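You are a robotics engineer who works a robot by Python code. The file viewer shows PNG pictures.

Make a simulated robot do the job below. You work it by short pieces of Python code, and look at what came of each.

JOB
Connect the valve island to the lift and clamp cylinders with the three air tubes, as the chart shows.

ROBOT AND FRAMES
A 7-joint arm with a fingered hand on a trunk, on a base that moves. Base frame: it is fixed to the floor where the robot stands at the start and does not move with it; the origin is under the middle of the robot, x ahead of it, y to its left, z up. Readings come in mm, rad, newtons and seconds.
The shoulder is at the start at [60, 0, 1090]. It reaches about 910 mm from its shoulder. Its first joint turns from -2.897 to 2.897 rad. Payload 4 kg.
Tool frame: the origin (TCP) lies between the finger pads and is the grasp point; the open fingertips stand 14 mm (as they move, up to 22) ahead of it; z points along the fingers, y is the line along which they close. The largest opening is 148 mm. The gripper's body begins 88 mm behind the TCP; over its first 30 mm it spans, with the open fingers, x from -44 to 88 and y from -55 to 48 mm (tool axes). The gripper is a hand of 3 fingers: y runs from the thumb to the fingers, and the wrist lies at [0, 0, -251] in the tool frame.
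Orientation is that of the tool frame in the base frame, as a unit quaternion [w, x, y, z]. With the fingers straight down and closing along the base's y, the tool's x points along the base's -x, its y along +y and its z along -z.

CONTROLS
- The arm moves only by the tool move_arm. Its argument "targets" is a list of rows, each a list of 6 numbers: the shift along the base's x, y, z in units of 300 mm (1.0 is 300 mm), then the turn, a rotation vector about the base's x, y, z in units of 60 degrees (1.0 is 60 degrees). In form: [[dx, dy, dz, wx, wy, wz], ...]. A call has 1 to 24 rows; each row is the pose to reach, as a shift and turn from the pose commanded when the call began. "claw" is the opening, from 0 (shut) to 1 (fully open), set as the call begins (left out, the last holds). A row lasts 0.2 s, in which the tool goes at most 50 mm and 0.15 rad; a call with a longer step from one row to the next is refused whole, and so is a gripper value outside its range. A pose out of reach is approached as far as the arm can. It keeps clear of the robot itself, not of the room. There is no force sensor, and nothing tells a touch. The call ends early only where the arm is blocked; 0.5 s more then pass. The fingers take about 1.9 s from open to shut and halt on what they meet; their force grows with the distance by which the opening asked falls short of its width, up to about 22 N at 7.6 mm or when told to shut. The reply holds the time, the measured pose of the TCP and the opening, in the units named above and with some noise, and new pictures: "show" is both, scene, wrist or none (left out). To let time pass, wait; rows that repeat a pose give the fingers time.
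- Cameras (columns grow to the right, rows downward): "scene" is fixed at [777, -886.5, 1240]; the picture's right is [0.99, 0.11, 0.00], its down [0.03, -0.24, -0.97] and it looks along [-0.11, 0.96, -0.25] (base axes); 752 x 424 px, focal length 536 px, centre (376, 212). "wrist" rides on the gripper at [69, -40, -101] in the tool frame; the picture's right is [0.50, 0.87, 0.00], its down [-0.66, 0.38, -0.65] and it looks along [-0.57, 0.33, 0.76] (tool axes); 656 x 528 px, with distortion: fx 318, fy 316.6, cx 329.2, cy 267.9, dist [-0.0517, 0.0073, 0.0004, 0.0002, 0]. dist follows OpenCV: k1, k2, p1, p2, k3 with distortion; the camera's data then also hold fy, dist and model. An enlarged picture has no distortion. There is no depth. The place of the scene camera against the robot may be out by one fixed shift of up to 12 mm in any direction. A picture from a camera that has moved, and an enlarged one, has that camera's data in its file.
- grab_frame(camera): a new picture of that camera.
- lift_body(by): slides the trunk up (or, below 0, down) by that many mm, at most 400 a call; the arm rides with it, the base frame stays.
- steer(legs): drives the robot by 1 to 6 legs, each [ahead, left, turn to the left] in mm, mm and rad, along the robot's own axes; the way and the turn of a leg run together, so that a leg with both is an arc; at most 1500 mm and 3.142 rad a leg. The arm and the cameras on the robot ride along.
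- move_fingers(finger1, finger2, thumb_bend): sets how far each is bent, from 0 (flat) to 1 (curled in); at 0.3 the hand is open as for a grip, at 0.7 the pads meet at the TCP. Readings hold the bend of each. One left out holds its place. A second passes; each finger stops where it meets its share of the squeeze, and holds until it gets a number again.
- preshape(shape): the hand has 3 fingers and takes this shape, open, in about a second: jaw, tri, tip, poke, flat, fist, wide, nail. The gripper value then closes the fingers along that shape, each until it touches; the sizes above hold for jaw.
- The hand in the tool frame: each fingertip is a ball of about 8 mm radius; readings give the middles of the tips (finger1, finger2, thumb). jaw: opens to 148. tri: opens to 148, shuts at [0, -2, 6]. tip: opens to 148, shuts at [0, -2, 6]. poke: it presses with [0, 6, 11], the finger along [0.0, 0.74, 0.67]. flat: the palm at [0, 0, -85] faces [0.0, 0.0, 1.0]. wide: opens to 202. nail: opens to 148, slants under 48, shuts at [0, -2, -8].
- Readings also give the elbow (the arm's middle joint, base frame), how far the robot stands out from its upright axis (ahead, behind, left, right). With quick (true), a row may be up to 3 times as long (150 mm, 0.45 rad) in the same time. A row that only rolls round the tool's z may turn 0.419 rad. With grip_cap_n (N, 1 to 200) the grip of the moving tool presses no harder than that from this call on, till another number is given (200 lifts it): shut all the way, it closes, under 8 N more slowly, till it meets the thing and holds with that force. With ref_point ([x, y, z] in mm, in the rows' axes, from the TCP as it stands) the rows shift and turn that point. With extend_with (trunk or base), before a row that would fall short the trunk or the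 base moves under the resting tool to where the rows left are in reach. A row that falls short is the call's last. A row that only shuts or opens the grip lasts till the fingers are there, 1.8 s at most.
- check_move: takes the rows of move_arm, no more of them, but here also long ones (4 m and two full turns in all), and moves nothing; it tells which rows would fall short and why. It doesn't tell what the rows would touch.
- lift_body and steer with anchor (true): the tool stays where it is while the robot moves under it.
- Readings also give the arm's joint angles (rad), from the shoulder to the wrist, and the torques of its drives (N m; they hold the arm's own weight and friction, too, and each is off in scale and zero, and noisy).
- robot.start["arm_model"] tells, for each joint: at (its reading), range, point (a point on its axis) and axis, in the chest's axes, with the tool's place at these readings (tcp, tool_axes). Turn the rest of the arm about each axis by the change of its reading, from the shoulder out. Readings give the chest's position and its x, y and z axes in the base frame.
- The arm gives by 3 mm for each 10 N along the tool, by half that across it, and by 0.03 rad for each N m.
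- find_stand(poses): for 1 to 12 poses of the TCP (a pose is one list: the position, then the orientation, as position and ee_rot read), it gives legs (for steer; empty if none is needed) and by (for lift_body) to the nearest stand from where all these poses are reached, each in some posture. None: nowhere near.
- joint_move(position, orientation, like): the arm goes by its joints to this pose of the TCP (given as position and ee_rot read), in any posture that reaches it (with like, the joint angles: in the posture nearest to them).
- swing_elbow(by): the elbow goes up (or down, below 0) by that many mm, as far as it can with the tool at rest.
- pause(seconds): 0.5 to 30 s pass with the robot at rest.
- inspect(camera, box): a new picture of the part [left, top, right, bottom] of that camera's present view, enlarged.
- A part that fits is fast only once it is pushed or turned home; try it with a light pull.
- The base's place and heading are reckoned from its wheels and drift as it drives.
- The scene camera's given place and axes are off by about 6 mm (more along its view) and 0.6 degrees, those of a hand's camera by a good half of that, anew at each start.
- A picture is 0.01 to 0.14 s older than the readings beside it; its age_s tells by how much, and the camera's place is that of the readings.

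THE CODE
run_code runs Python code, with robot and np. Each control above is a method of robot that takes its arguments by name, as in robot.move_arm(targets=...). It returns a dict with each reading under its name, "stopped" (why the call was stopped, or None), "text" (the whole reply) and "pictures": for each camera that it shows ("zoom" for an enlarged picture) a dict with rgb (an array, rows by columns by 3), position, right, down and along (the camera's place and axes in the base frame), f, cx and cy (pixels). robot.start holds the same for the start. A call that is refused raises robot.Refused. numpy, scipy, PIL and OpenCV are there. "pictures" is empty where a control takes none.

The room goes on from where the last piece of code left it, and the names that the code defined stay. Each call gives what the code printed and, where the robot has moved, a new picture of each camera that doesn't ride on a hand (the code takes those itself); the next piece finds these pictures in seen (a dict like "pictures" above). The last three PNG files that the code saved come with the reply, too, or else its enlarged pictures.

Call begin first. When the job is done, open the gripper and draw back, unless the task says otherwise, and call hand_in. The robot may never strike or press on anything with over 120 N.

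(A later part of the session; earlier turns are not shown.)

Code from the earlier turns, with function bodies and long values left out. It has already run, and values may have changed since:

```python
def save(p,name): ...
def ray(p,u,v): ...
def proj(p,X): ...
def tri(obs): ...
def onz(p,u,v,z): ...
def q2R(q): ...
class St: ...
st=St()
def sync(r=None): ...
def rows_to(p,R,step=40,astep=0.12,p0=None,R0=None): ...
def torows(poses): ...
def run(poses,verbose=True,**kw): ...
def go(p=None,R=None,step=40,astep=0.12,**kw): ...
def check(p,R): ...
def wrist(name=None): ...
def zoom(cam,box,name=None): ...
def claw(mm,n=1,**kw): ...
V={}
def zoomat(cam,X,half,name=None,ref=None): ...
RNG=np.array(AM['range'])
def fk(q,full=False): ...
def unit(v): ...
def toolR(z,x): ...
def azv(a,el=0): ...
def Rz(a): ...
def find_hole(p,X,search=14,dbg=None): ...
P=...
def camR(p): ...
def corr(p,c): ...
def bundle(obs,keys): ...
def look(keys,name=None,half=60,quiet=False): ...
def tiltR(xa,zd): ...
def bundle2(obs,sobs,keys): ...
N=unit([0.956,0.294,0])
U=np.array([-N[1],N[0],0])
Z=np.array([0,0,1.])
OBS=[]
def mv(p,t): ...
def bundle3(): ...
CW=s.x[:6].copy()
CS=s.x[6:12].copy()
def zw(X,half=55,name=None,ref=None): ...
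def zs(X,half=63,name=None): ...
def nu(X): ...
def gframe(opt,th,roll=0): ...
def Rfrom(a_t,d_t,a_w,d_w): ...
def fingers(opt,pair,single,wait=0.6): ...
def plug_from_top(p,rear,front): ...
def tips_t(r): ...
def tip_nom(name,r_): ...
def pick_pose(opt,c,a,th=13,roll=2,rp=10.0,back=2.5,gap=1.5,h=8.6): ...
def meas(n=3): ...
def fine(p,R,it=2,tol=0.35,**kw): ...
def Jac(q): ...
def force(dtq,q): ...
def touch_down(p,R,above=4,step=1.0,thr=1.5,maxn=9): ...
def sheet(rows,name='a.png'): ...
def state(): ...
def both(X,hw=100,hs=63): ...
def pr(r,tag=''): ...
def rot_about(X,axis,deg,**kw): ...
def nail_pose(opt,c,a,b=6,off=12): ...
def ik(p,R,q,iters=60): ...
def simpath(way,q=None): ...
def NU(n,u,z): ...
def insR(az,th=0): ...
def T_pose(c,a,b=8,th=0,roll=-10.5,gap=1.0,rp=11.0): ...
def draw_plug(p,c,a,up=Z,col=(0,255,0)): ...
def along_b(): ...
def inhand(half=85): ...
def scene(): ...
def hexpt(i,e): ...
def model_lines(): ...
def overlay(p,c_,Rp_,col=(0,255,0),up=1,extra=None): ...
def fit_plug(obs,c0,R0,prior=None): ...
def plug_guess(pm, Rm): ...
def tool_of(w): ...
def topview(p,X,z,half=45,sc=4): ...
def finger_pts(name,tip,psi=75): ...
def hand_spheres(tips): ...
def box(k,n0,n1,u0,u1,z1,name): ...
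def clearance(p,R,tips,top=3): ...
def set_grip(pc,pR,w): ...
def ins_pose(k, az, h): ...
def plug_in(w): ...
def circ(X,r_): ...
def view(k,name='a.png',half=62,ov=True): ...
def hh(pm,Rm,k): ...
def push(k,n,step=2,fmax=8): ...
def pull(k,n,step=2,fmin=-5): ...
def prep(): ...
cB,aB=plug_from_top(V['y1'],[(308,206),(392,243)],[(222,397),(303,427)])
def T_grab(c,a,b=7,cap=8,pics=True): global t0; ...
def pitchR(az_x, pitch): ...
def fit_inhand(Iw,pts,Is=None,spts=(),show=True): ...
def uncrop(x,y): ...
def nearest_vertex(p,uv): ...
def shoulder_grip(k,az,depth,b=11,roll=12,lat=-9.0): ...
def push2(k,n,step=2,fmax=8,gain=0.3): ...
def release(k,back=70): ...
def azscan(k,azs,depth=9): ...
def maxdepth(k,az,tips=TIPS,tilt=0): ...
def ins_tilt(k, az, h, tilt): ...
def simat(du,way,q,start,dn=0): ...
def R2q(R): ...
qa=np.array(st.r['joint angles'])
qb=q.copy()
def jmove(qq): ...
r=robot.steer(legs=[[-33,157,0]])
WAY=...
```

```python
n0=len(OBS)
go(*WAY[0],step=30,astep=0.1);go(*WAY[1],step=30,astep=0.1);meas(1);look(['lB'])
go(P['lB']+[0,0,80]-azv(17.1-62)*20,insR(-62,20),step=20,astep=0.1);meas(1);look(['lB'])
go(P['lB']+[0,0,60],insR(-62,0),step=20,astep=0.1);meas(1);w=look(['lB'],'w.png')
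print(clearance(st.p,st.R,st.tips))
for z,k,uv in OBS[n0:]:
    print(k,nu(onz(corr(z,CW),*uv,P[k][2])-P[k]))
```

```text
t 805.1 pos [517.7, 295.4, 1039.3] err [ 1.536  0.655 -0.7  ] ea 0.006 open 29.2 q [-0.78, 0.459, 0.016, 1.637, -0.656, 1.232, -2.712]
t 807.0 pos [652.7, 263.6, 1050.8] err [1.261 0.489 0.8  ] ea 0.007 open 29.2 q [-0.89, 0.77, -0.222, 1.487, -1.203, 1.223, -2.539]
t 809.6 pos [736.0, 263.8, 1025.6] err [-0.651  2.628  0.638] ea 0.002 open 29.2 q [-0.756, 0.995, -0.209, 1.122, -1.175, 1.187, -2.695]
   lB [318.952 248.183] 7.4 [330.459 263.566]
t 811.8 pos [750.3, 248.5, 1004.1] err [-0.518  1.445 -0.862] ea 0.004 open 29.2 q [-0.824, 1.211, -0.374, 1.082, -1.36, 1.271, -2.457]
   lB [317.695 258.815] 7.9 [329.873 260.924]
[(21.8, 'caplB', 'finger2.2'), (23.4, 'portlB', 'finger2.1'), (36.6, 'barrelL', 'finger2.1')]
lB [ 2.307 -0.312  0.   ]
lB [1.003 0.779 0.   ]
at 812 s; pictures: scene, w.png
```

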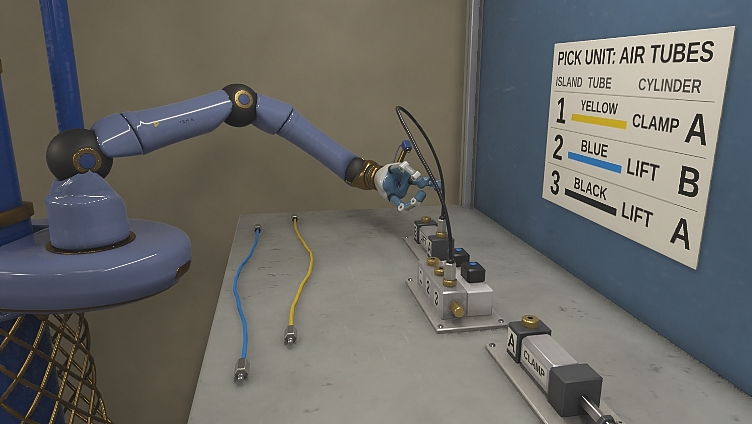

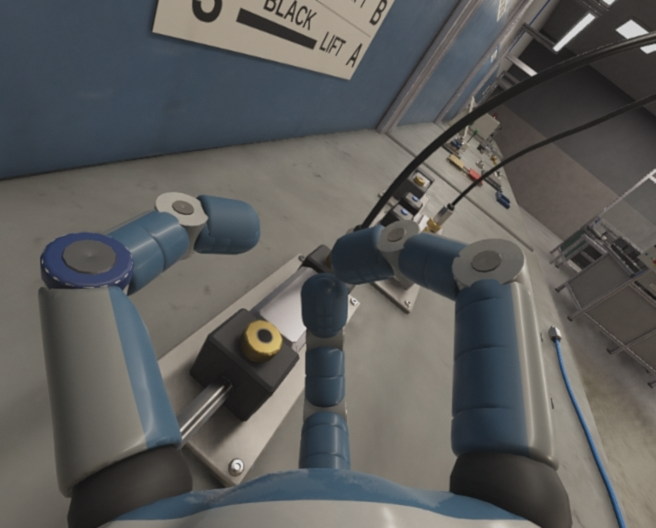

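```python
go(*WAY[1],step=25,astep=0.1);go(*WAY[0],step=30,astep=0.1)
go(cB+[0,0,100],tiltR(286,-Z),step=30,astep=0.1)
fine(np.array([344.8,291.4,943]),tiltR(286,-Z),step=20)
w=corr(wrist(),CW);V['y1']=zw(cB,45,'b.png',w);print(proj(V['y1'],cB),st.r['bend'],st.tips)
```

```text
t 813.8 pos [651.8, 263.4, 1051.8] err [0.361 0.289 1.8  ] ea 0.006 open 29.2 q [-0.904, 0.768, -0.241, 1.492, -1.194, 1.216, -2.539]
t 815.9 pos [516.2, 294.6, 1040.1] err [ 0.036 -0.145  0.1  ] ea 0.003 open 29.2 q [-0.792, 0.456, 0.0, 1.637, -0.649, 1.229, -2.717]
t 817.9 pos [351.0, 303.8, 987.5] err [-0.387 -0.103 -0.5  ] ea 0.005 open 29.2 q [-0.63, 0.124, 0.115, 2.145, -0.021, 0.873, -2.663]
fine [344.85 291.8  942.65] err [ 0.05  0.4  -0.35] rot err [-0.092  0.069  0.26 ] q [-0.618, 0.185, 0.115, 2.243, -0.035, 0.719, -2.669]
[[326.729 263.64 ]] [0.73, 0.73, 0.44] [[  9.9   5.7  -7.9]
 [-10.1   5.7  -7.9]
 [ -0.3 -37.1  -4. ]]
at 823 s; pictures: scene, b.png
```

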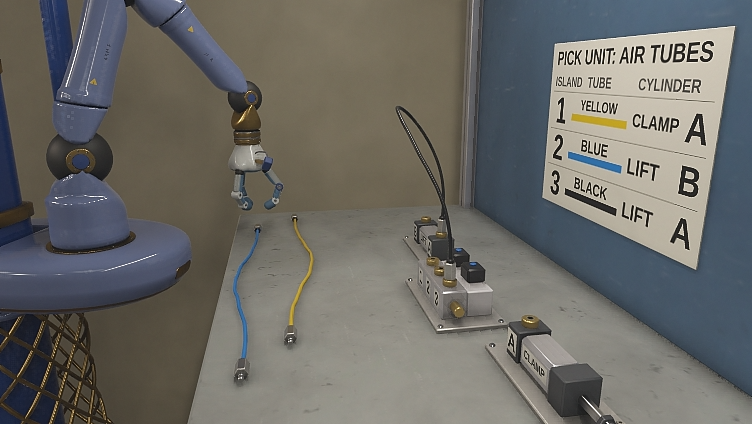

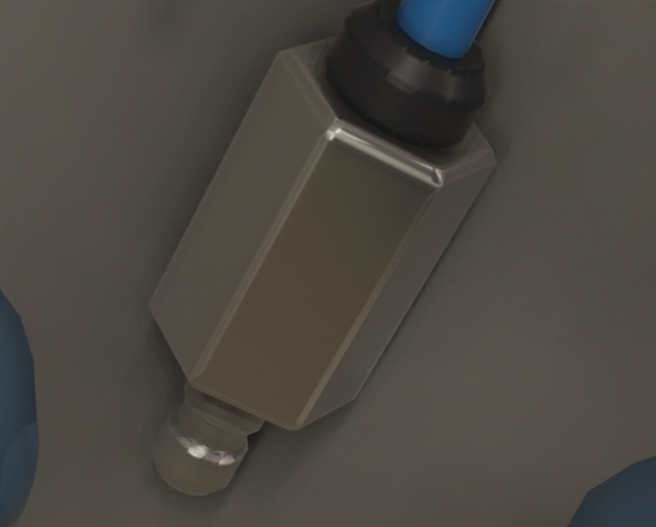

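```python
c,a=plug_from_top(V['y1'],[(332,123),(443,175)],[(190,381),(298,430)])
L=T_grab(c,a,b=3.0);sheet(L)
```

```text
plug c [353.779 302.068 888.   ] az 107.3 len 25.0 w 8.8 9.3
fine [345.7 295.7 891.1] err [ 0.294 -0.621  0.272] rot err [-0.138 -0.153 -0.026] q [-0.752, 0.264, 0.023, 2.372, -0.162, 0.401, -2.522]
fine [345.6 297.3 883.9] err [0.194 0.979 0.072] rot err [-0.138 -0.153 -0.026] q [-0.757, 0.286, 0.021, 2.37, -0.171, 0.38, -2.512]
touch [345.  297.8 879.8] [-0.406  1.479 -1.028] [ 0.112 -0.214  2.035] [7.0, 6.9, 8.3]
b 1.4338614440405875
b 3.5281561716373697
 839.8 nail 17.8 [0.73, 0.73, 0.54] [[9.9, 5.7, -7.9], [-10.2, 6.6, -7.8], [-0.8, -24.2, -7.9]]
[345.5 295.7 881.3] F [ 0.868 -0.107  2.456] [0.73, 0.74, 0.54] [[9.1, 5.8, -8.4], [-8.7, 5.6, -9.0], [-0.8, -24.2, -7.9]] [8.9, 9.5, 12.1]
[344.5 295.3 879.5] F [1.556 0.467 0.97 ] [0.73, 0.74, 0.53] [[9.5, 7.0, -8.6], [-8.7, 5.6, -9.0], [-0.8, -24.2, -7.9]] [8.1, 8.4, 7.6]
 843.3 nail 16.0 [0.74, 0.75, 0.54] [[7.6, 5.6, -9.6], [-6.8, 5.5, -9.7], [-0.8, -24.2, -7.9]]
[344.6 295.3 879.2] F [ 1.256  0.349 -0.281] [0.74, 0.75, 0.54] [[7.6, 5.6, -9.6], [-6.8, 5.5, -9.7], [0.2, -23.4, -8.9]] [8.8, 8.9, 8.2]
[344.6 296.3 890.2] F [ 0.45  -0.163 -2.014] [0.75, 0.75, 0.55] [[6.7, 4.6, -9.6], [-6.7, 4.4, -9.3], [0.4, -22.6, -7.1]] [19.8, 19.5, 17.4]
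at 846 s; pictures: scene, a.png
```

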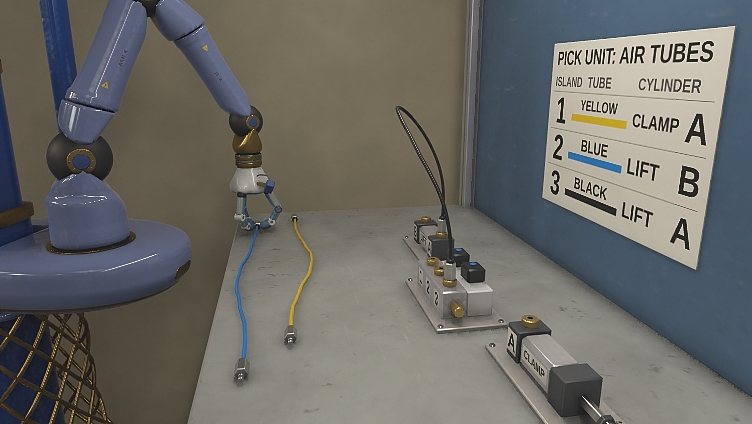

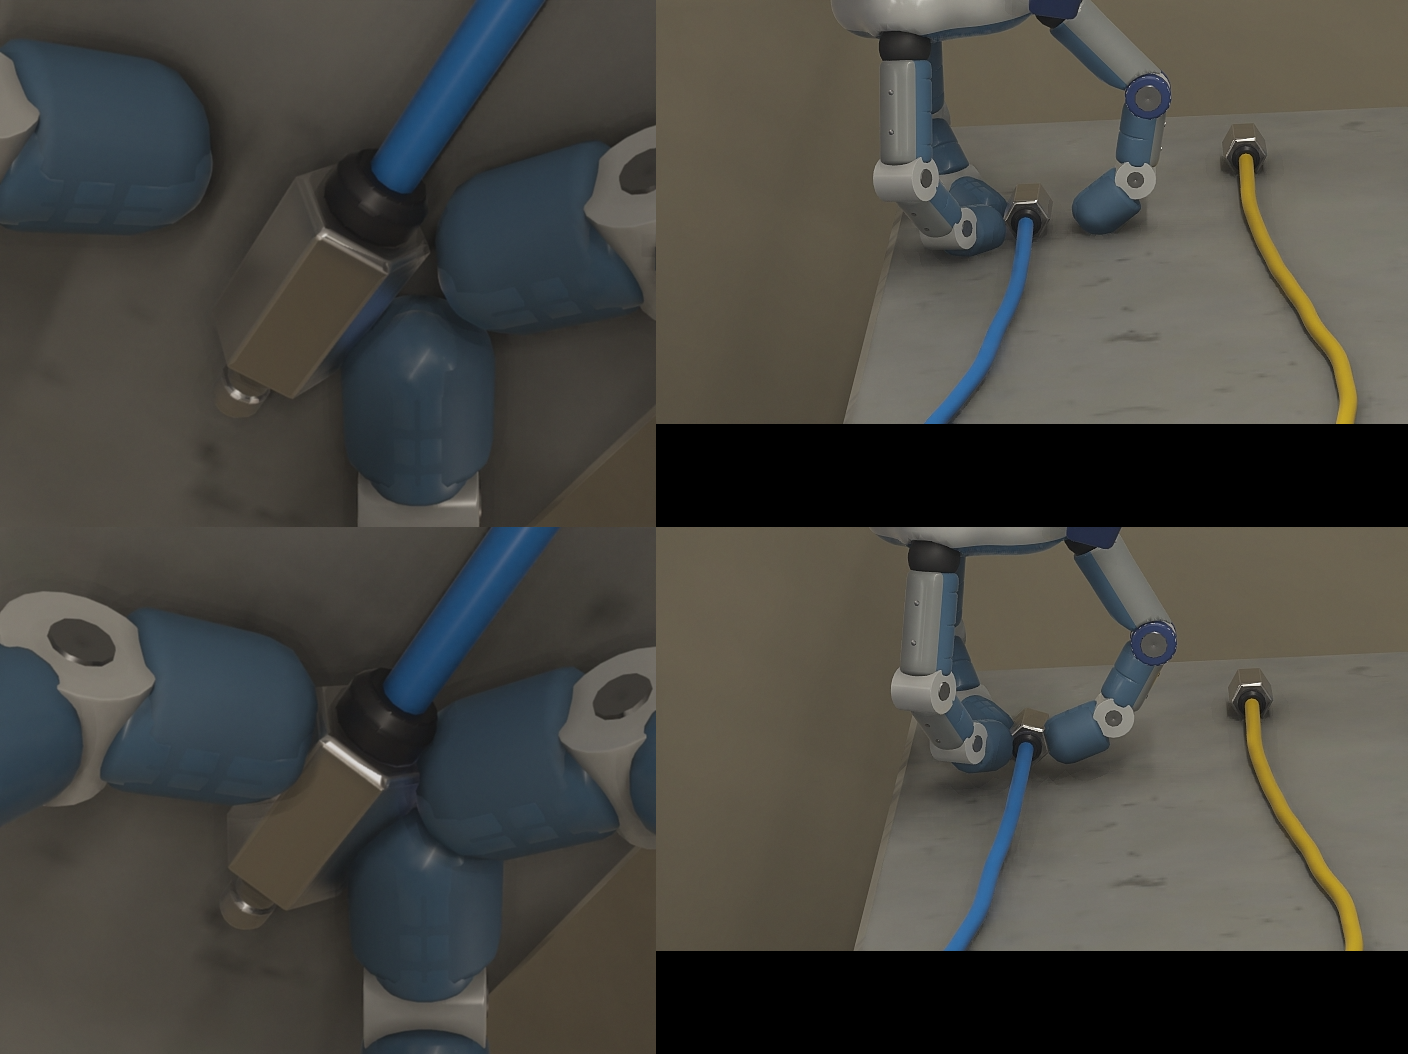

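```python
pr(claw(0,grip_cap_n=14));pr(claw(0,grip_cap_n=200));meas(2);print(st.tips)
go(st.p+[0,0,20],step=10);meas(1)
Iw=inhand(70);Is=zs(st.p+st.R@np.array([-8,-9,-8]));sheet([[Iw['rgb'],Is['rgb']]])
```

```text
846.7 nail 11.3 [0.75, 0.75, 0.55] [[5.1, 4.4, -9.1], [-6.1, 3.3, -8.1], [-0.7, -23.3, -7.7]]
 847.3 nail 11.3 [0.75, 0.75, 0.55] [[5.1, 4.4, -9.1], [-6.1, 3.3, -8.1], [0.7, -22.1, -7.9]]
[[  5.1   4.4  -9.1]
 [ -6.1   3.3  -8.1]
 [  0.7 -22.1  -7.9]]
t 849.2 pos [345.0, 296.0, 910.8] err [-0.116 -0.025  0.15 ] ea 0.002 open 10.3 q [-0.628, 0.262, 0.117, 2.269, -0.058, 0.607, -2.655]
at 850 s; pictures: scene, a.png
```

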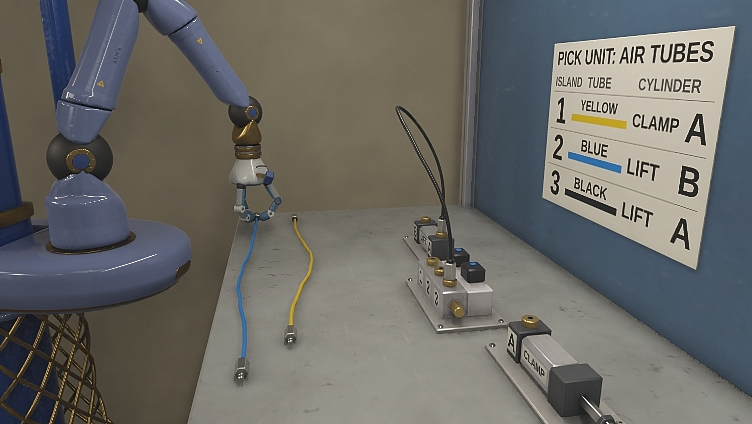

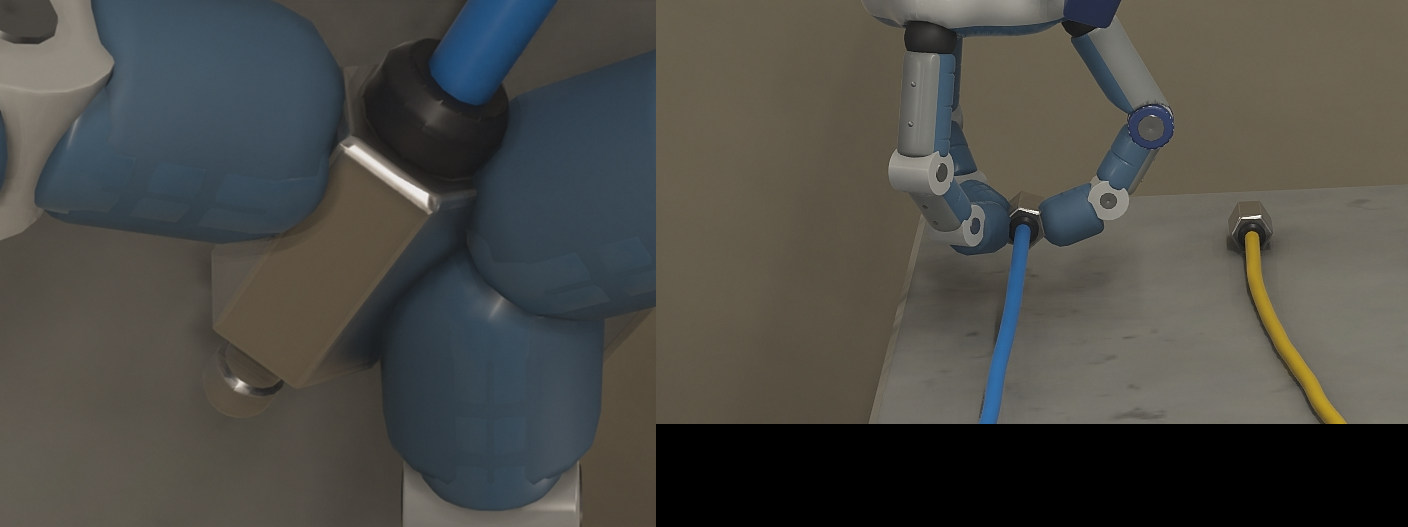

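```python
W2=[(NU(430,190,1000),insR(-88,70)),(NU(440,190,1060),insR(-82,50))]
simpath(W2)
for p_,R_ in W2: go(p_,R_,step=13,astep=0.06)
meas(1);print(st.tips)
Iw=inhand(70);sheet([[Iw['rgb']]])
```

```text
[ 355.  308. 1000.] [-0.85  0.25  0.1   1.98 -0.34  1.14 -2.34] err 0.2 elbow [ 169.  161. 1406.]
[ 365.  311. 1060.] [-0.98  0.34  0.13  1.8  -0.57  1.5  -2.28] err 0.0 elbow [ 170.  193. 1395.]
t 851.7 pos [356.2, 307.9, 999.8] err [ 1.046 -0.103 -0.2  ] ea 0.005 open 10.2 q [-0.836, 0.251, 0.117, 1.983, -0.344, 1.14, -2.346]
t 853.6 pos [364.5, 312.1, 1059.9] err [-0.212  1.158 -0.1  ] ea 0.004 open 9.9 q [-1.018, 0.339, 0.084, 1.799, -0.557, 1.501, -2.29]
[[  5.8   3.4  -8.6]
 [ -6.1   3.3  -8.1]
 [  0.7 -22.1  -7.9]]
at 854 s; pictures: scene, a.png
```

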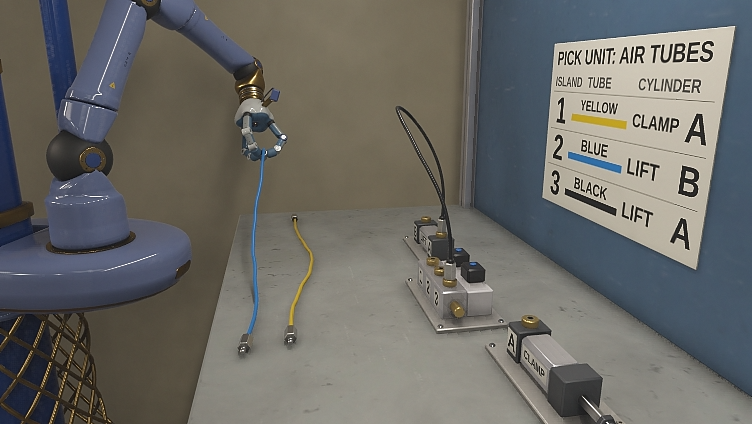

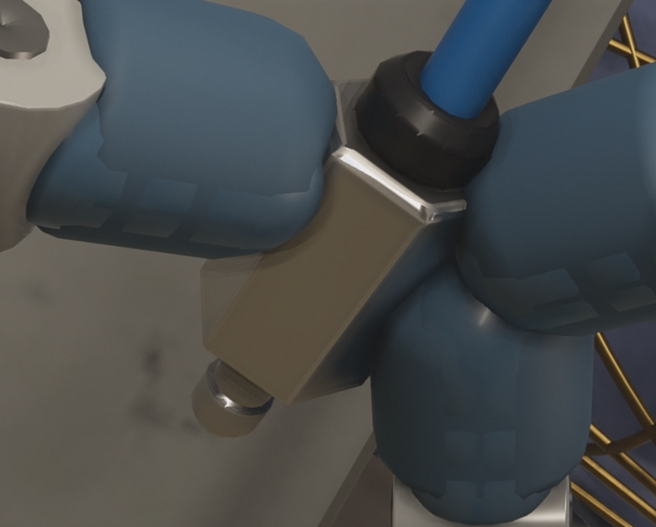

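```python
W2=[(NU(470,190,1150),insR(-76,45)),(NU(490,190,1230),insR(-72,45))]
simpath(W2)
for p_,R_ in W2: go(p_,R_,step=13,astep=0.06)
meas(1);print(st.tips)
s=corr(scene(),CS)
for uv in [(245,345),(291,336)]: print(nu(onz(s,*uv,888)))
Iw=inhand(70);sheet([[Iw['rgb']]])
```

```text
[ 393.  320. 1150.] [-1.02  0.31  0.09  1.6  -0.67  1.7  -2.5 ] err 0.0 elbow [ 161.  187. 1400.]
[ 413.  326. 1230.] [-1.01  0.29  0.09  1.38 -0.73  1.83 -2.72] err 0.0 elbow [ 160.  182. 1402.]
t 856.2 pos [392.1, 318.4, 1148.9] err [-1.287 -1.361 -1.1  ] ea 0.005 open 10.0 q [-1.014, 0.307, 0.098, 1.604, -0.672, 1.702, -2.498]
t 858.1 pos [411.9, 324.9, 1229.3] err [-0.603 -0.739 -0.7  ] ea 0.004 open 10.0 q [-0.991, 0.293, 0.108, 1.375, -0.735, 1.838, -2.721]
[[  5.8   3.4  -8.6]
 [ -6.1   3.3  -8.1]
 [  0.7 -22.1  -7.9]]
[ 421.565 -375.05   888.   ]
[ 484.683 -359.501  888.   ]
at 859 s; pictures: scene, a.png
```

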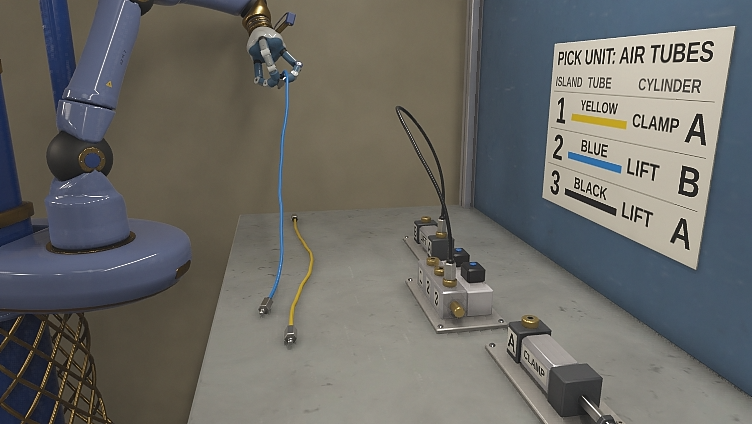

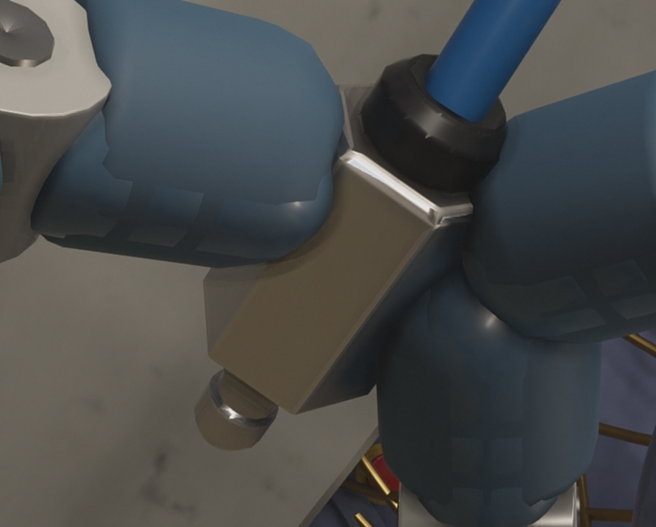

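```python
print(nu(onz(s,265,306,888)))
W2=[(NU(590,150,1150),insR(-68,35)),(NU(700,75,1085),insR(-64,15))]
simpath(W2+[(P['lB']+[0,0,85],insR(-62))])
for p_,R_ in W2: go(p_,R_,step=13,astep=0.06)
meas(1);print(st.tips)
Iw=inhand(70);sheet([[Iw['rgb'],wrist()['rgb']]])
```

```text
[ 445.71  -251.279  888.   ]
[ 520.  317. 1150.] [-0.91  0.48  0.05  1.44 -0.93  1.58 -2.7 ] err 0.0 elbow [ 208.  218. 1372.]
[ 647.  277. 1085.] [-0.84  0.78 -0.1   1.41 -1.29  1.4  -2.55] err 0.0 elbow [ 270.  262. 1305.]
[ 751.  247. 1030.] [-0.76  1.14 -0.23  1.1  -1.48  1.34 -2.47] err 0.0 elbow [ 332.  283. 1197.]
t 861.7 pos [519.4, 316.6, 1148.9] err [-0.443 -0.201 -1.1  ] ea 0.003 open 10.0 q [-0.904, 0.482, 0.052, 1.442, -0.934, 1.587, -2.698]
t 864.8 pos [646.6, 278.4, 1084.9] err [-0.43   0.952 -0.1  ] ea 0.006 open 10.0 q [-0.862, 0.78, -0.129, 1.401, -1.265, 1.389, -2.564]
[[  5.8   3.4  -8.6]
 [ -6.1   3.3  -8.1]
 [  0.7 -22.1  -7.9]]
at 865 s; pictures: scene, a.png
```

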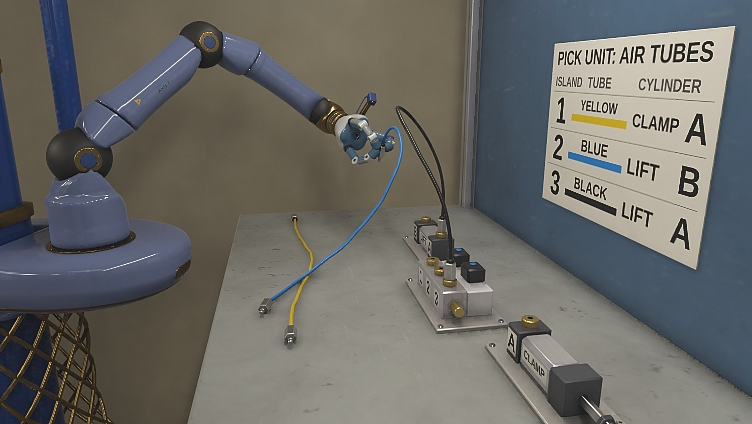

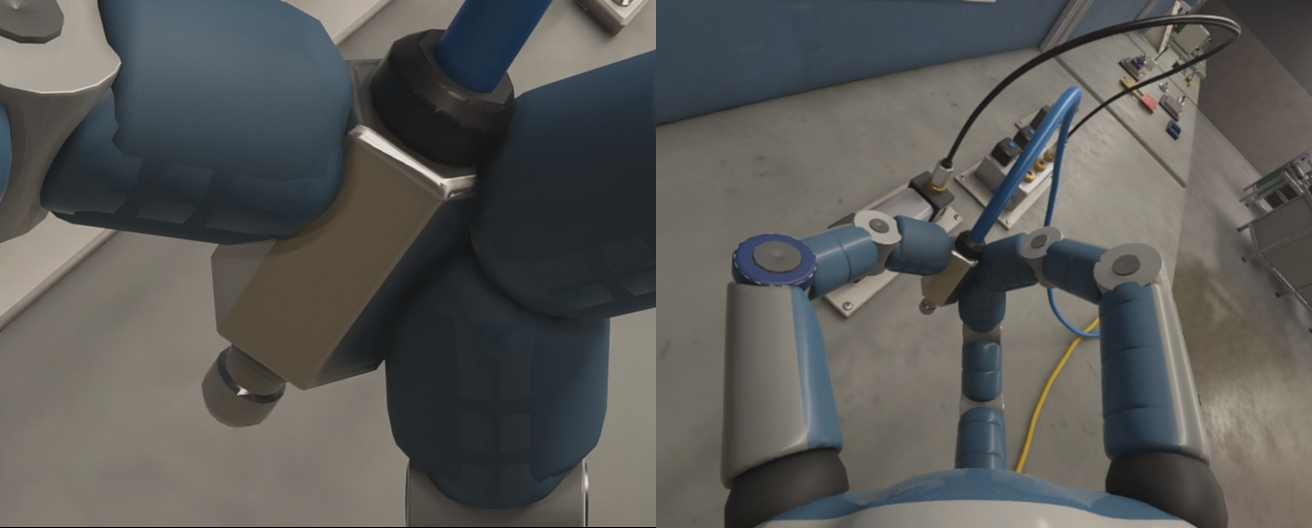

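```python
go(P['lB']+[0,0,85],insR(-62),step=12,astep=0.06)
meas(2);print(st.tips)
Iw=inhand(70);Is=zs(st.p+st.R@np.array([-8,-9,-8]));sheet([[Iw['rgb'],Is['rgb']]])
```

```text
t 868.0 pos [751.9, 246.1, 1030.4] err [ 1.082 -0.955  0.438] ea 0.006 open 10.0 q [-0.77, 1.148, -0.26, 1.096, -1.456, 1.328, -2.48]
[[  5.8   3.4  -8.6]
 [ -6.1   3.3  -8.1]
 [  0.7 -22.1  -7.9]]
at 869 s; pictures: scene, a.png
```

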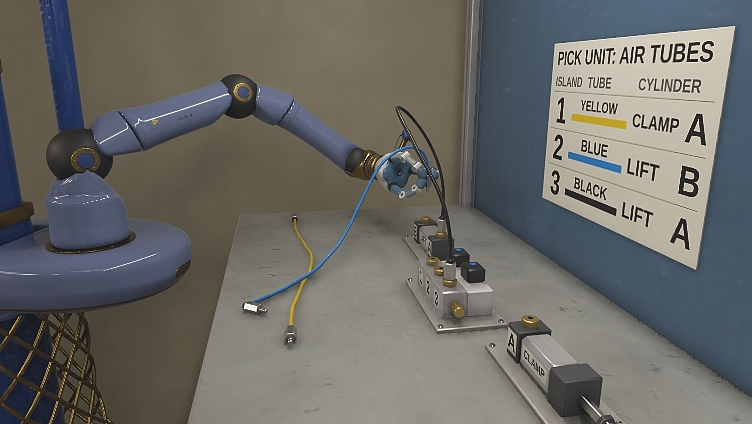

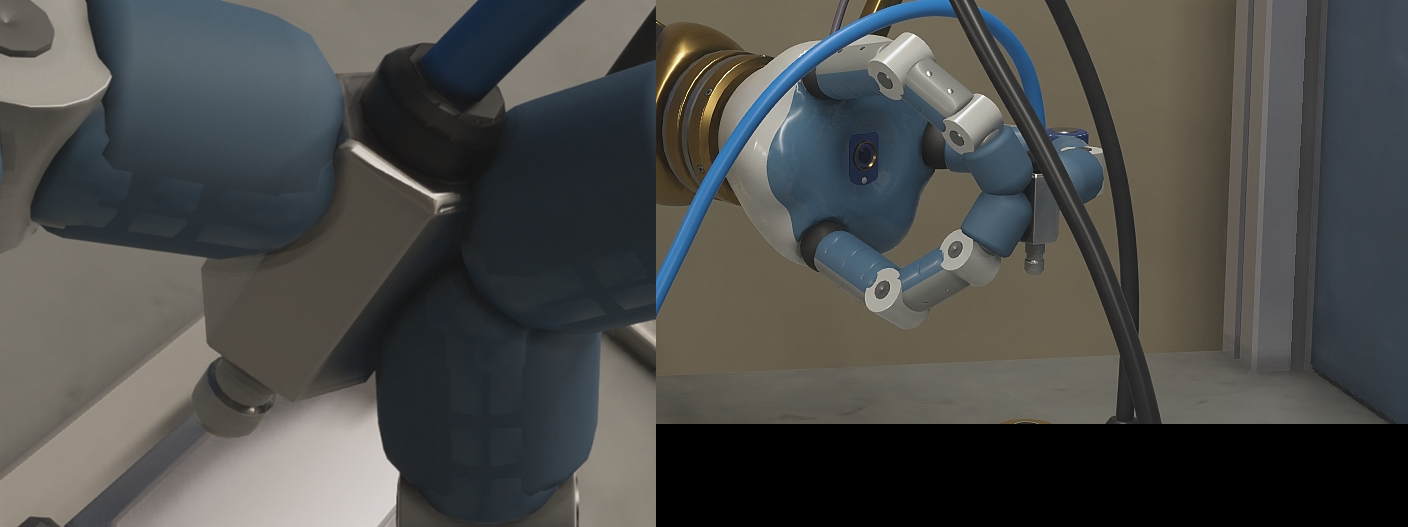

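```python
pc,pR=fit_inhand(Iw,{(2,-1):(349,141),(1,-1):(442,206),(2,1):(208,346),(1,1):(293,401),(3,1):(202,260)},Is,[(26.3,(378,274))])
print(st.gc,st.ga)
K='lB'
for az in (-55,-62,-68):
    print(az,[maxdepth(K,az,st.tips,t) for t in (0,5)])
```

```text
res [-0.06 -0.06  0.01  0.14  0.02 -0.45  0.09 -0.03 -0.03  0.66  0.07 -0.06]
grip centre [-4.707 -9.594 -6.231] axis [-0.997 -0.052 -0.064]
[-4.707 -9.594 -6.231] [-0.997 -0.052 -0.064]
-55 [(np.float64(8.0), ('caplB', 'finger2.1')), (np.float64(10.0), ('caplB', 'finger2.1'))]
-62 [(np.float64(9.0), ('caplB', 'finger2.1')), (np.float64(10.5), ('caplB', 'finger2.1'))]
-68 [(np.float64(9.0), ('caplB', 'finger2.1')), (np.float64(11.0), ('caplB', 'finger2.1'))]
at 869 s; pictures: a.png
```

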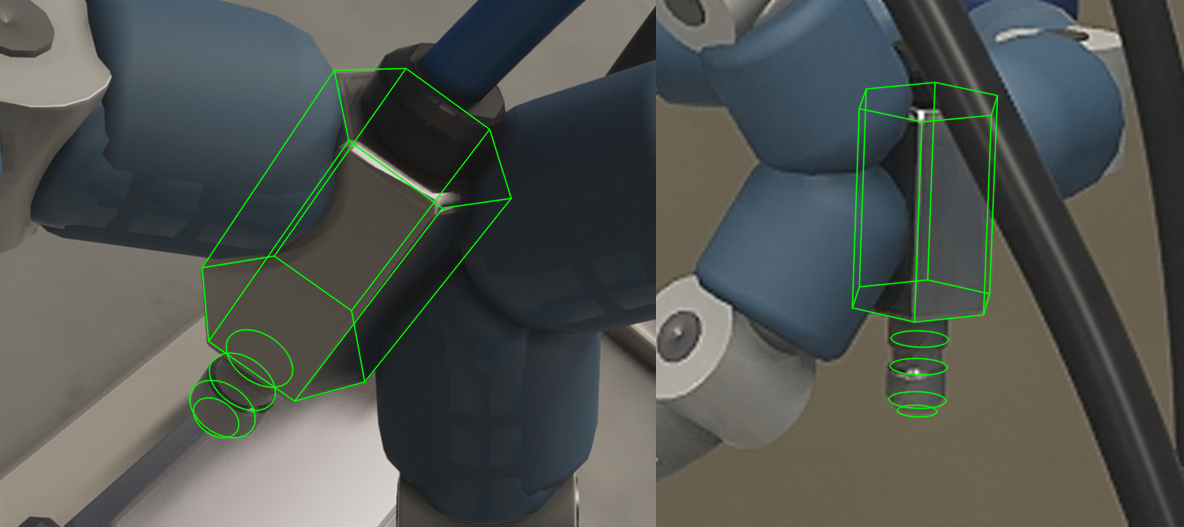

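```python
AZ=-62
p_,R_=ins_pose(K,AZ,25);go(p_,R_,step=10,astep=0.05)
fine(*ins_pose(K,AZ,10),step=8)
print(clearance(st.p,st.R,st.tips))
view(K);
```

```text
t 870.3 pos [748.7, 234.9, 1002.6] err [ 0.305 -1.386  0.752] ea 0.007 open 10.0 q [-0.777, 1.222, -0.295, 1.114, -1.494, 1.346, -2.435]
fine [747.95 235.6  986.7 ] err [-0.445 -0.686 -0.148] rot err [-0.169 -0.015 -0.114] q [-0.775, 1.255, -0.295, 1.096, -1.491, 1.349, -2.421]
[(13.9, 'caplB', 'finger2.1'), (14.6, 'portlB', 'finger2.1'), (21.5, 'barrelL', 'finger2.1')]
tip-port (n,u,z) [-0.207  0.326 10.483] tilt(n,u) deg [-0.094 -0.271]
  hole by wrist [1.017 2.227 0.   ] dia 8.2
  hole by scene [ 0.124 -0.01   0.   ]
at 875 s; pictures: scene, a.png
```

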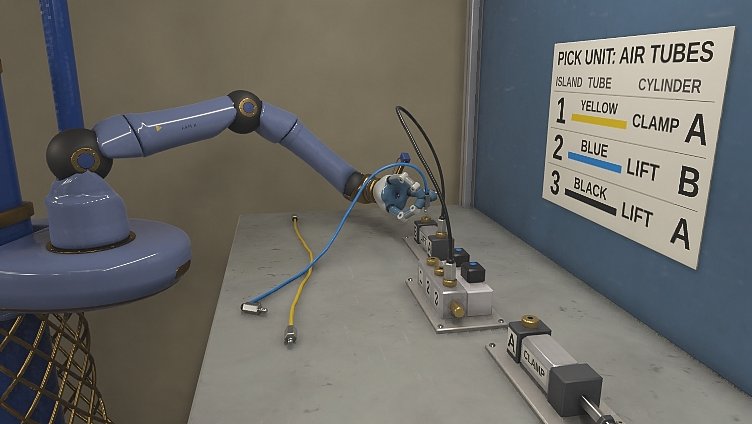

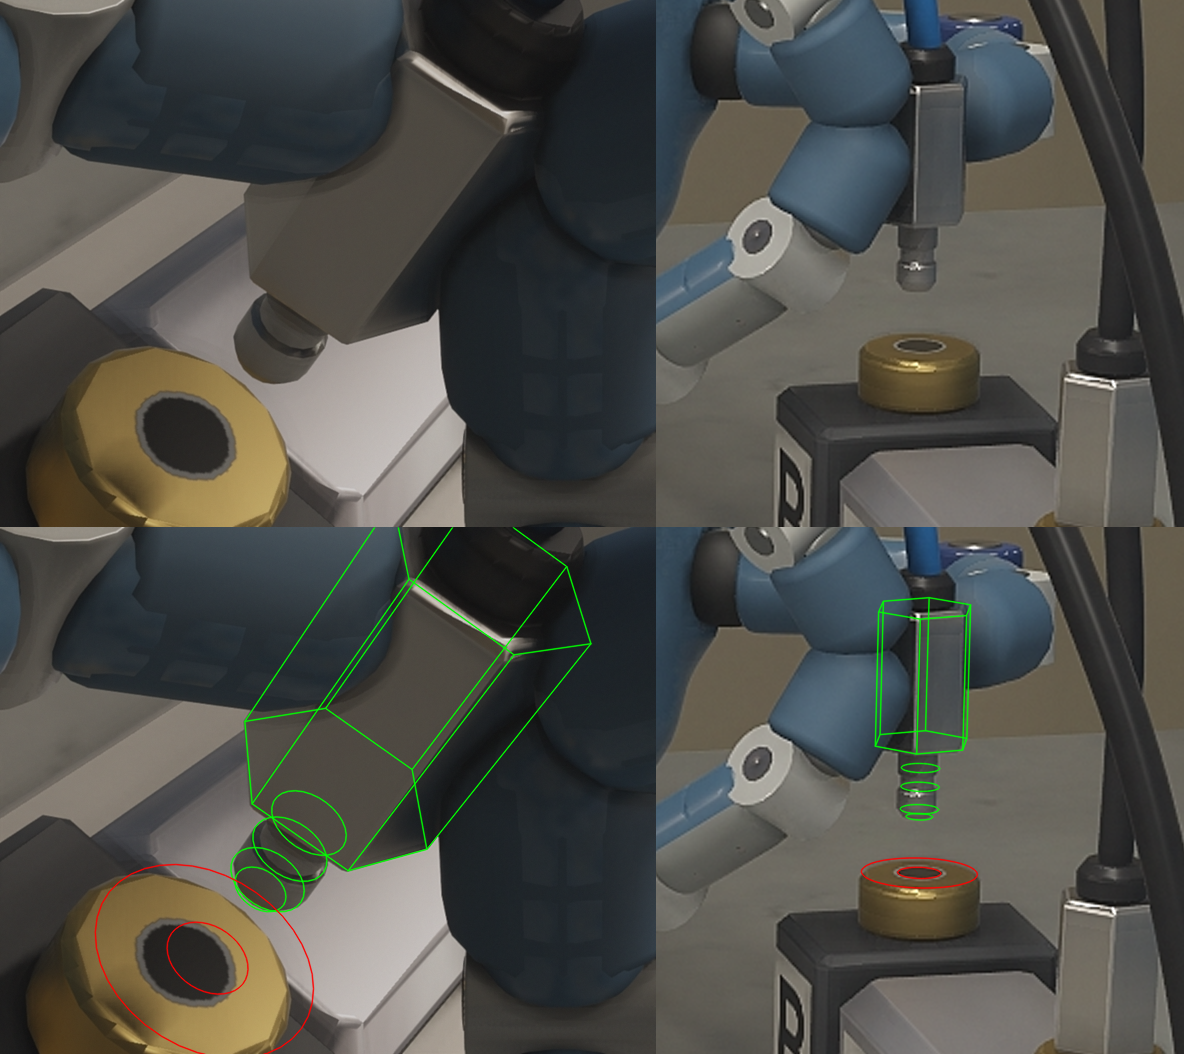

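```python
P0=dict((k,v.copy()) for k,v in P.items())
P[K]=P0[K]+N*1.0+U*2.1
fine(*ins_pose(K,AZ,3),step=4)
view(K);
```

```text
fine [749.9  238.05 980.2 ] err [ 1.167 -0.538  0.352] rot err [-0.28   0.03  -0.153] q [-0.773, 1.278, -0.291, 1.072, -1.485, 1.354, -2.423]
tip-port (n,u,z) [ 0.918 -0.291  2.289] tilt(n,u) deg [-0.106 -0.221]
at 880 s; pictures: scene, a.png
```

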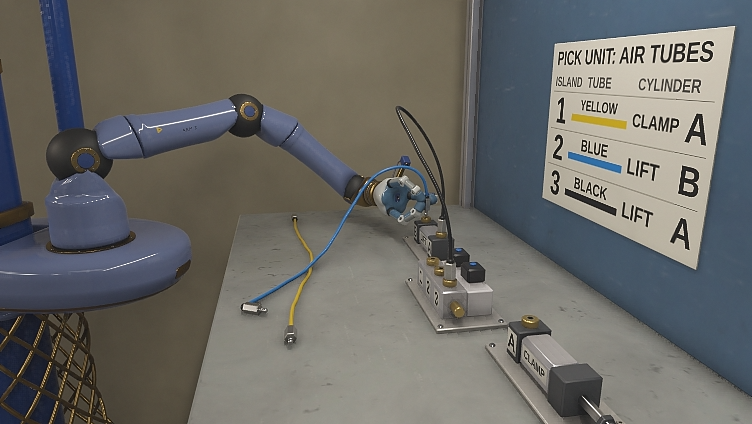

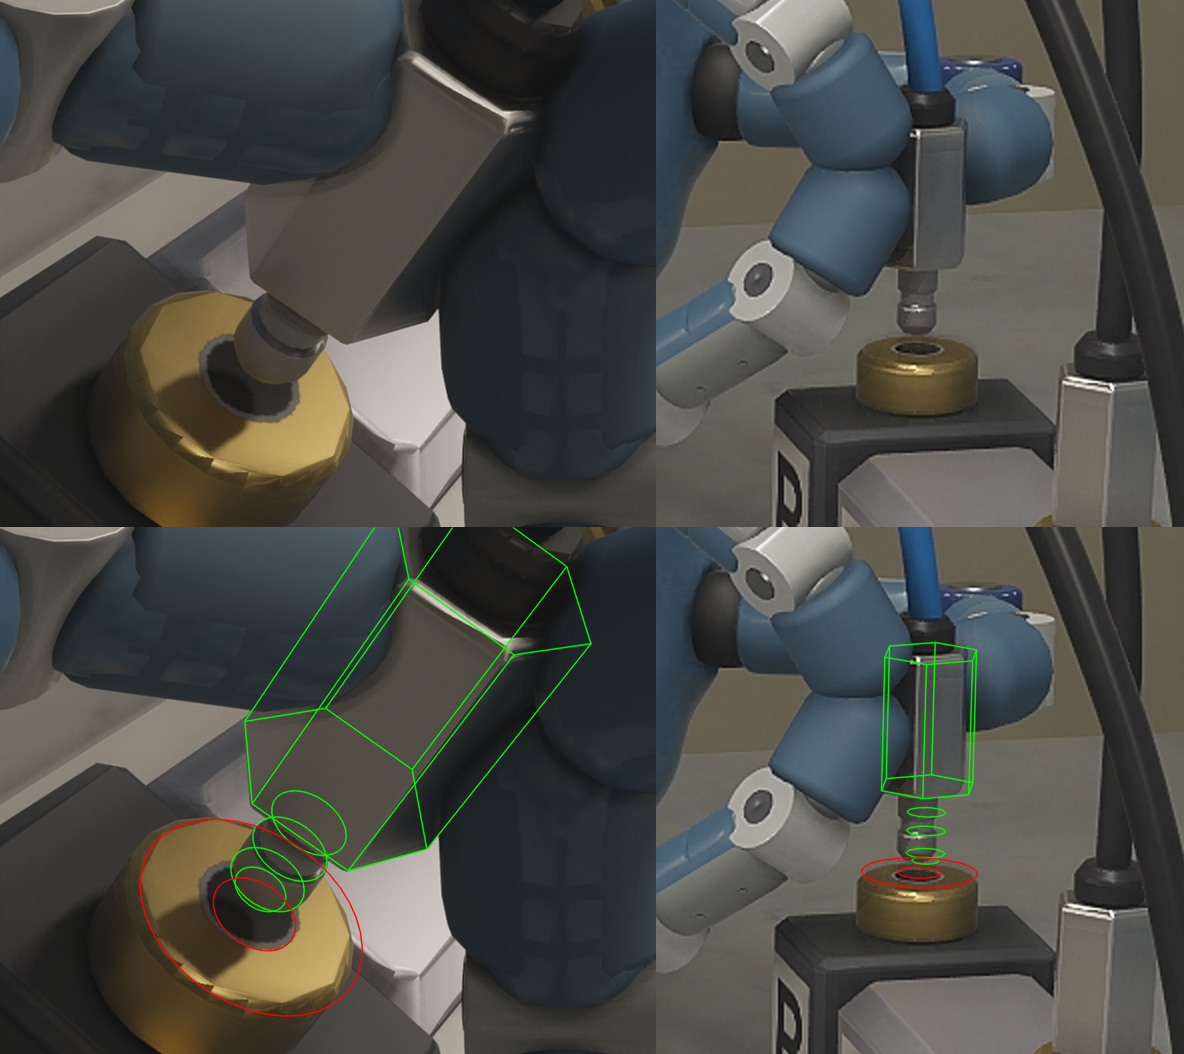

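```python
pm,Rm=meas(3);t0=st.tq.copy();print(hh(pm,Rm,K))
push(K,6,2,5)
view(K,ov=False);
```

```text
[ 0.928 -0.989  3.291]
cmd h 1.3 meas [0.4 0.  1.4] F [-0.1  0.1  0.1] [[6.3, 3.8, -9.0], [-5.3, 3.0, -8.4], [0.7, -22.1, -7.9]]
cmd h -0.7 meas [ 0.9  0.3 -1.8] F [ 0.   0.1 -0. ] [[6.3, 3.8, -9.0], [-5.3, 3.0, -8.4], [0.7, -22.1, -7.9]]
cmd h -2.7 meas [ 0.7  0.2 -4.8] F [0.6 0.3 0.6] [[6.3, 3.8, -9.0], [-4.6, 3.6, -9.5], [0.7, -22.1, -7.9]]
cmd h -4.7 meas [ 0.6  1.5 -4.9] F [0.7 0.1 2.8] [[6.3, 3.8, -9.0], [-4.6, 3.6, -9.5], [0.7, -22.1, -7.9]]
cmd h -6.7 meas [ 0.5  0.3 -4.8] F [0.5 0.2 4.1] [[5.5, 5.2, -10.0], [-4.6, 3.6, -9.5], [0.7, -22.1, -7.9]]
cmd h -8.7 meas [ 0.7  0.9 -6.9] F [0.9 0.4 4. ] [[5.3, 4.9, -8.8], [-4.6, 3.6, -9.5], [0.7, -22.1, -7.9]]
tip-port (n,u,z) [ 0.165 -0.848 -8.136] tilt(n,u) deg [ 0.206 -0.267]
  hole by wrist [-0.097  1.025  0.   ] dia 8.3
at 891 s; pictures: scene, a.png
```

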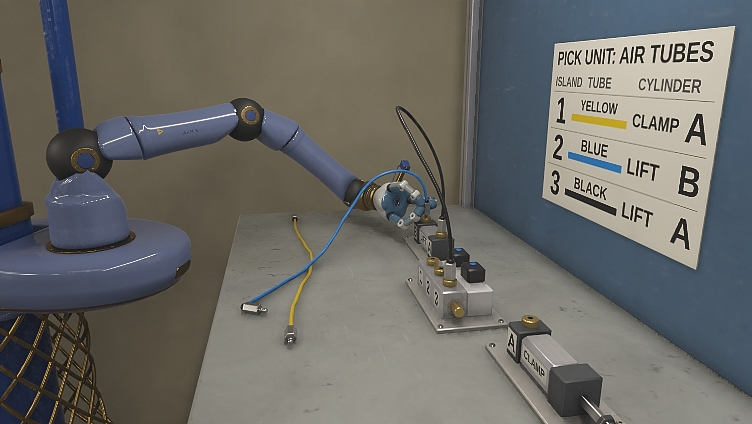

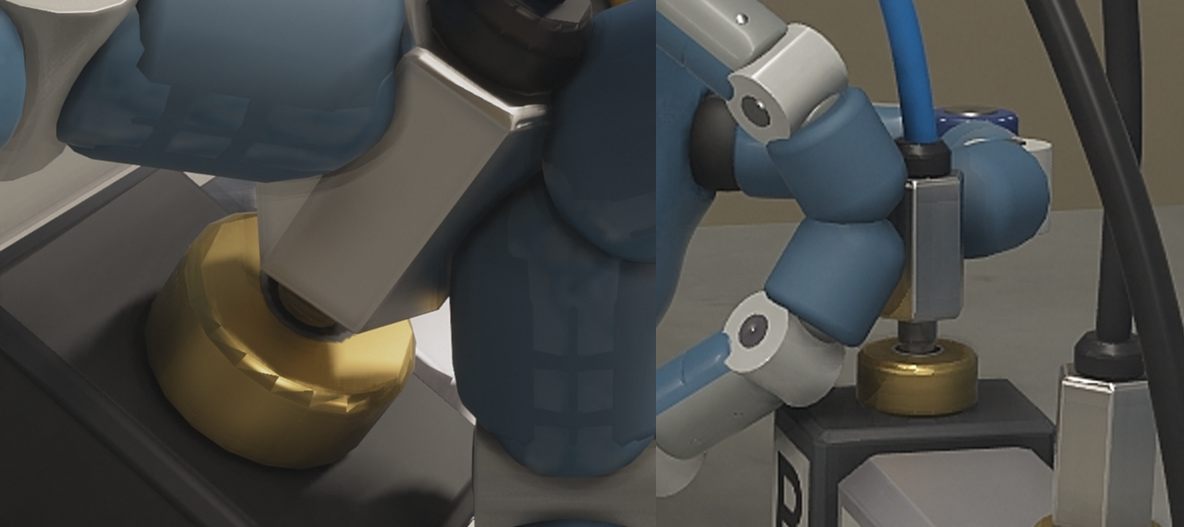

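```python
go(st.p+[0,0,1.0],verbose=False)
pr(claw(8,grip_cap_n=1));go(st.p+[0,0,1.0],verbose=False);pr(claw(28,grip_cap_n=3));meas(1)
pr(robot.move_fingers(thumb_bend=0.5));meas(1);print(clearance(st.p,st.R,st.tips))
view(K,ov=False);
```

```text
892.0 nail 11.9 [0.75, 0.75, 0.55] [[5.3, 4.9, -8.8], [-5.8, 5.3, -9.6], [0.7, -22.1, -7.9]]
 894.1 nail 28.2 [0.68, 0.68, 0.55] [[19.1, 11.3, -7.1], [-19.0, 11.2, -7.0], [0.5, -24.4, -8.2]]
 895.9 fingers 30.3 [0.68, 0.68, 0.51] [[19.1, 11.3, -7.1], [-19.0, 11.2, -7.0], [0.4, -29.7, -7.2]]
[(-2.2, 'caplB', 'finger2.0'), (2.5, 'barrelL', 'finger2.0'), (4.1, 'portlB', 'finger2.0')]
tip-port (n,u,z) [-0.593 -0.537 -6.417] tilt(n,u) deg [-0.192 -0.287]
  hole by wrist [-0.658  0.27   0.   ] dia 9.1
at 896 s; pictures: scene, a.png
```

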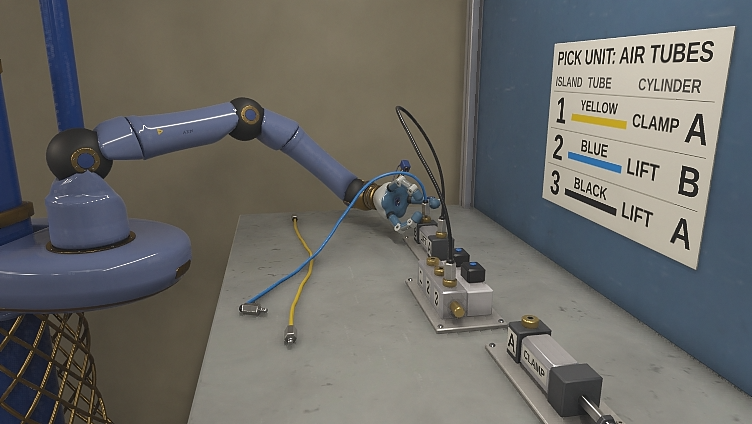

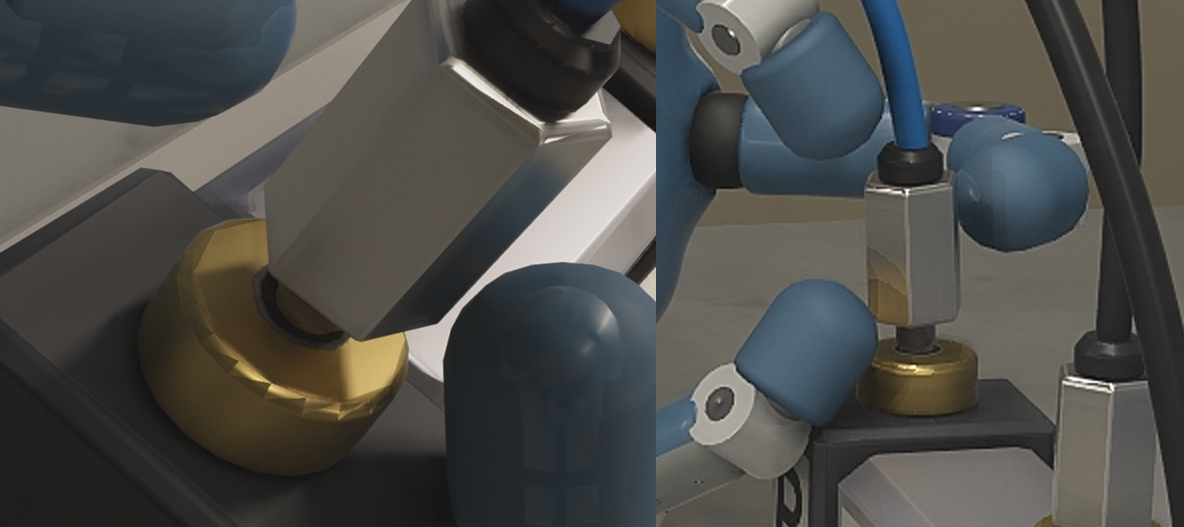

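```python
p1,R1=shoulder_grip(K,AZ,8.5)
go(st.p+[0,0,3],verbose=False)
go(p1+R1@np.array([0,1.5,0]),R1,step=3,astep=.05)
pm,Rm=meas(3);t0=st.tq.copy()
pr(claw(8,grip_cap_n=4));meas(1);print(nu(force(st.tq-t0,st.r['joint angles'])))
pr(claw(0,grip_cap_n=200));meas(2);print(nu(force(st.tq-t0,st.r['joint angles'])),st.tips)
view(K,ov=False);
```

```text
t 898.2 pos [751.9, 237.7, 976.2] err [ 0.854 -0.495  0.496] ea 0.005 open 30.9 q [-0.759, 1.251, -0.267, 1.08, -1.464, 1.319, -2.602]
 901.1 nail 14.4 [0.74, 0.74, 0.56] [[9.7, 5.8, -8.9], [-8.0, 6.8, -7.4], [0.6, -20.3, -7.6]]
[0.391 0.444 0.612]
 902.5 nail 11.4 [0.75, 0.74, 0.57] [[5.0, 4.9, -10.1], [-6.7, 7.0, -8.0], [0.0, -19.0, -8.1]]
[ 1.823  1.203 -0.038] [[  5.    4.9 -10.1]
 [ -6.7   7.   -8. ]
 [  0.  -19.   -8.1]]
tip-port (n,u,z) [-2.101 -1.768 -9.448] tilt(n,u) deg [ 0.17  -0.277]
at 904 s; pictures: scene, a.png
```

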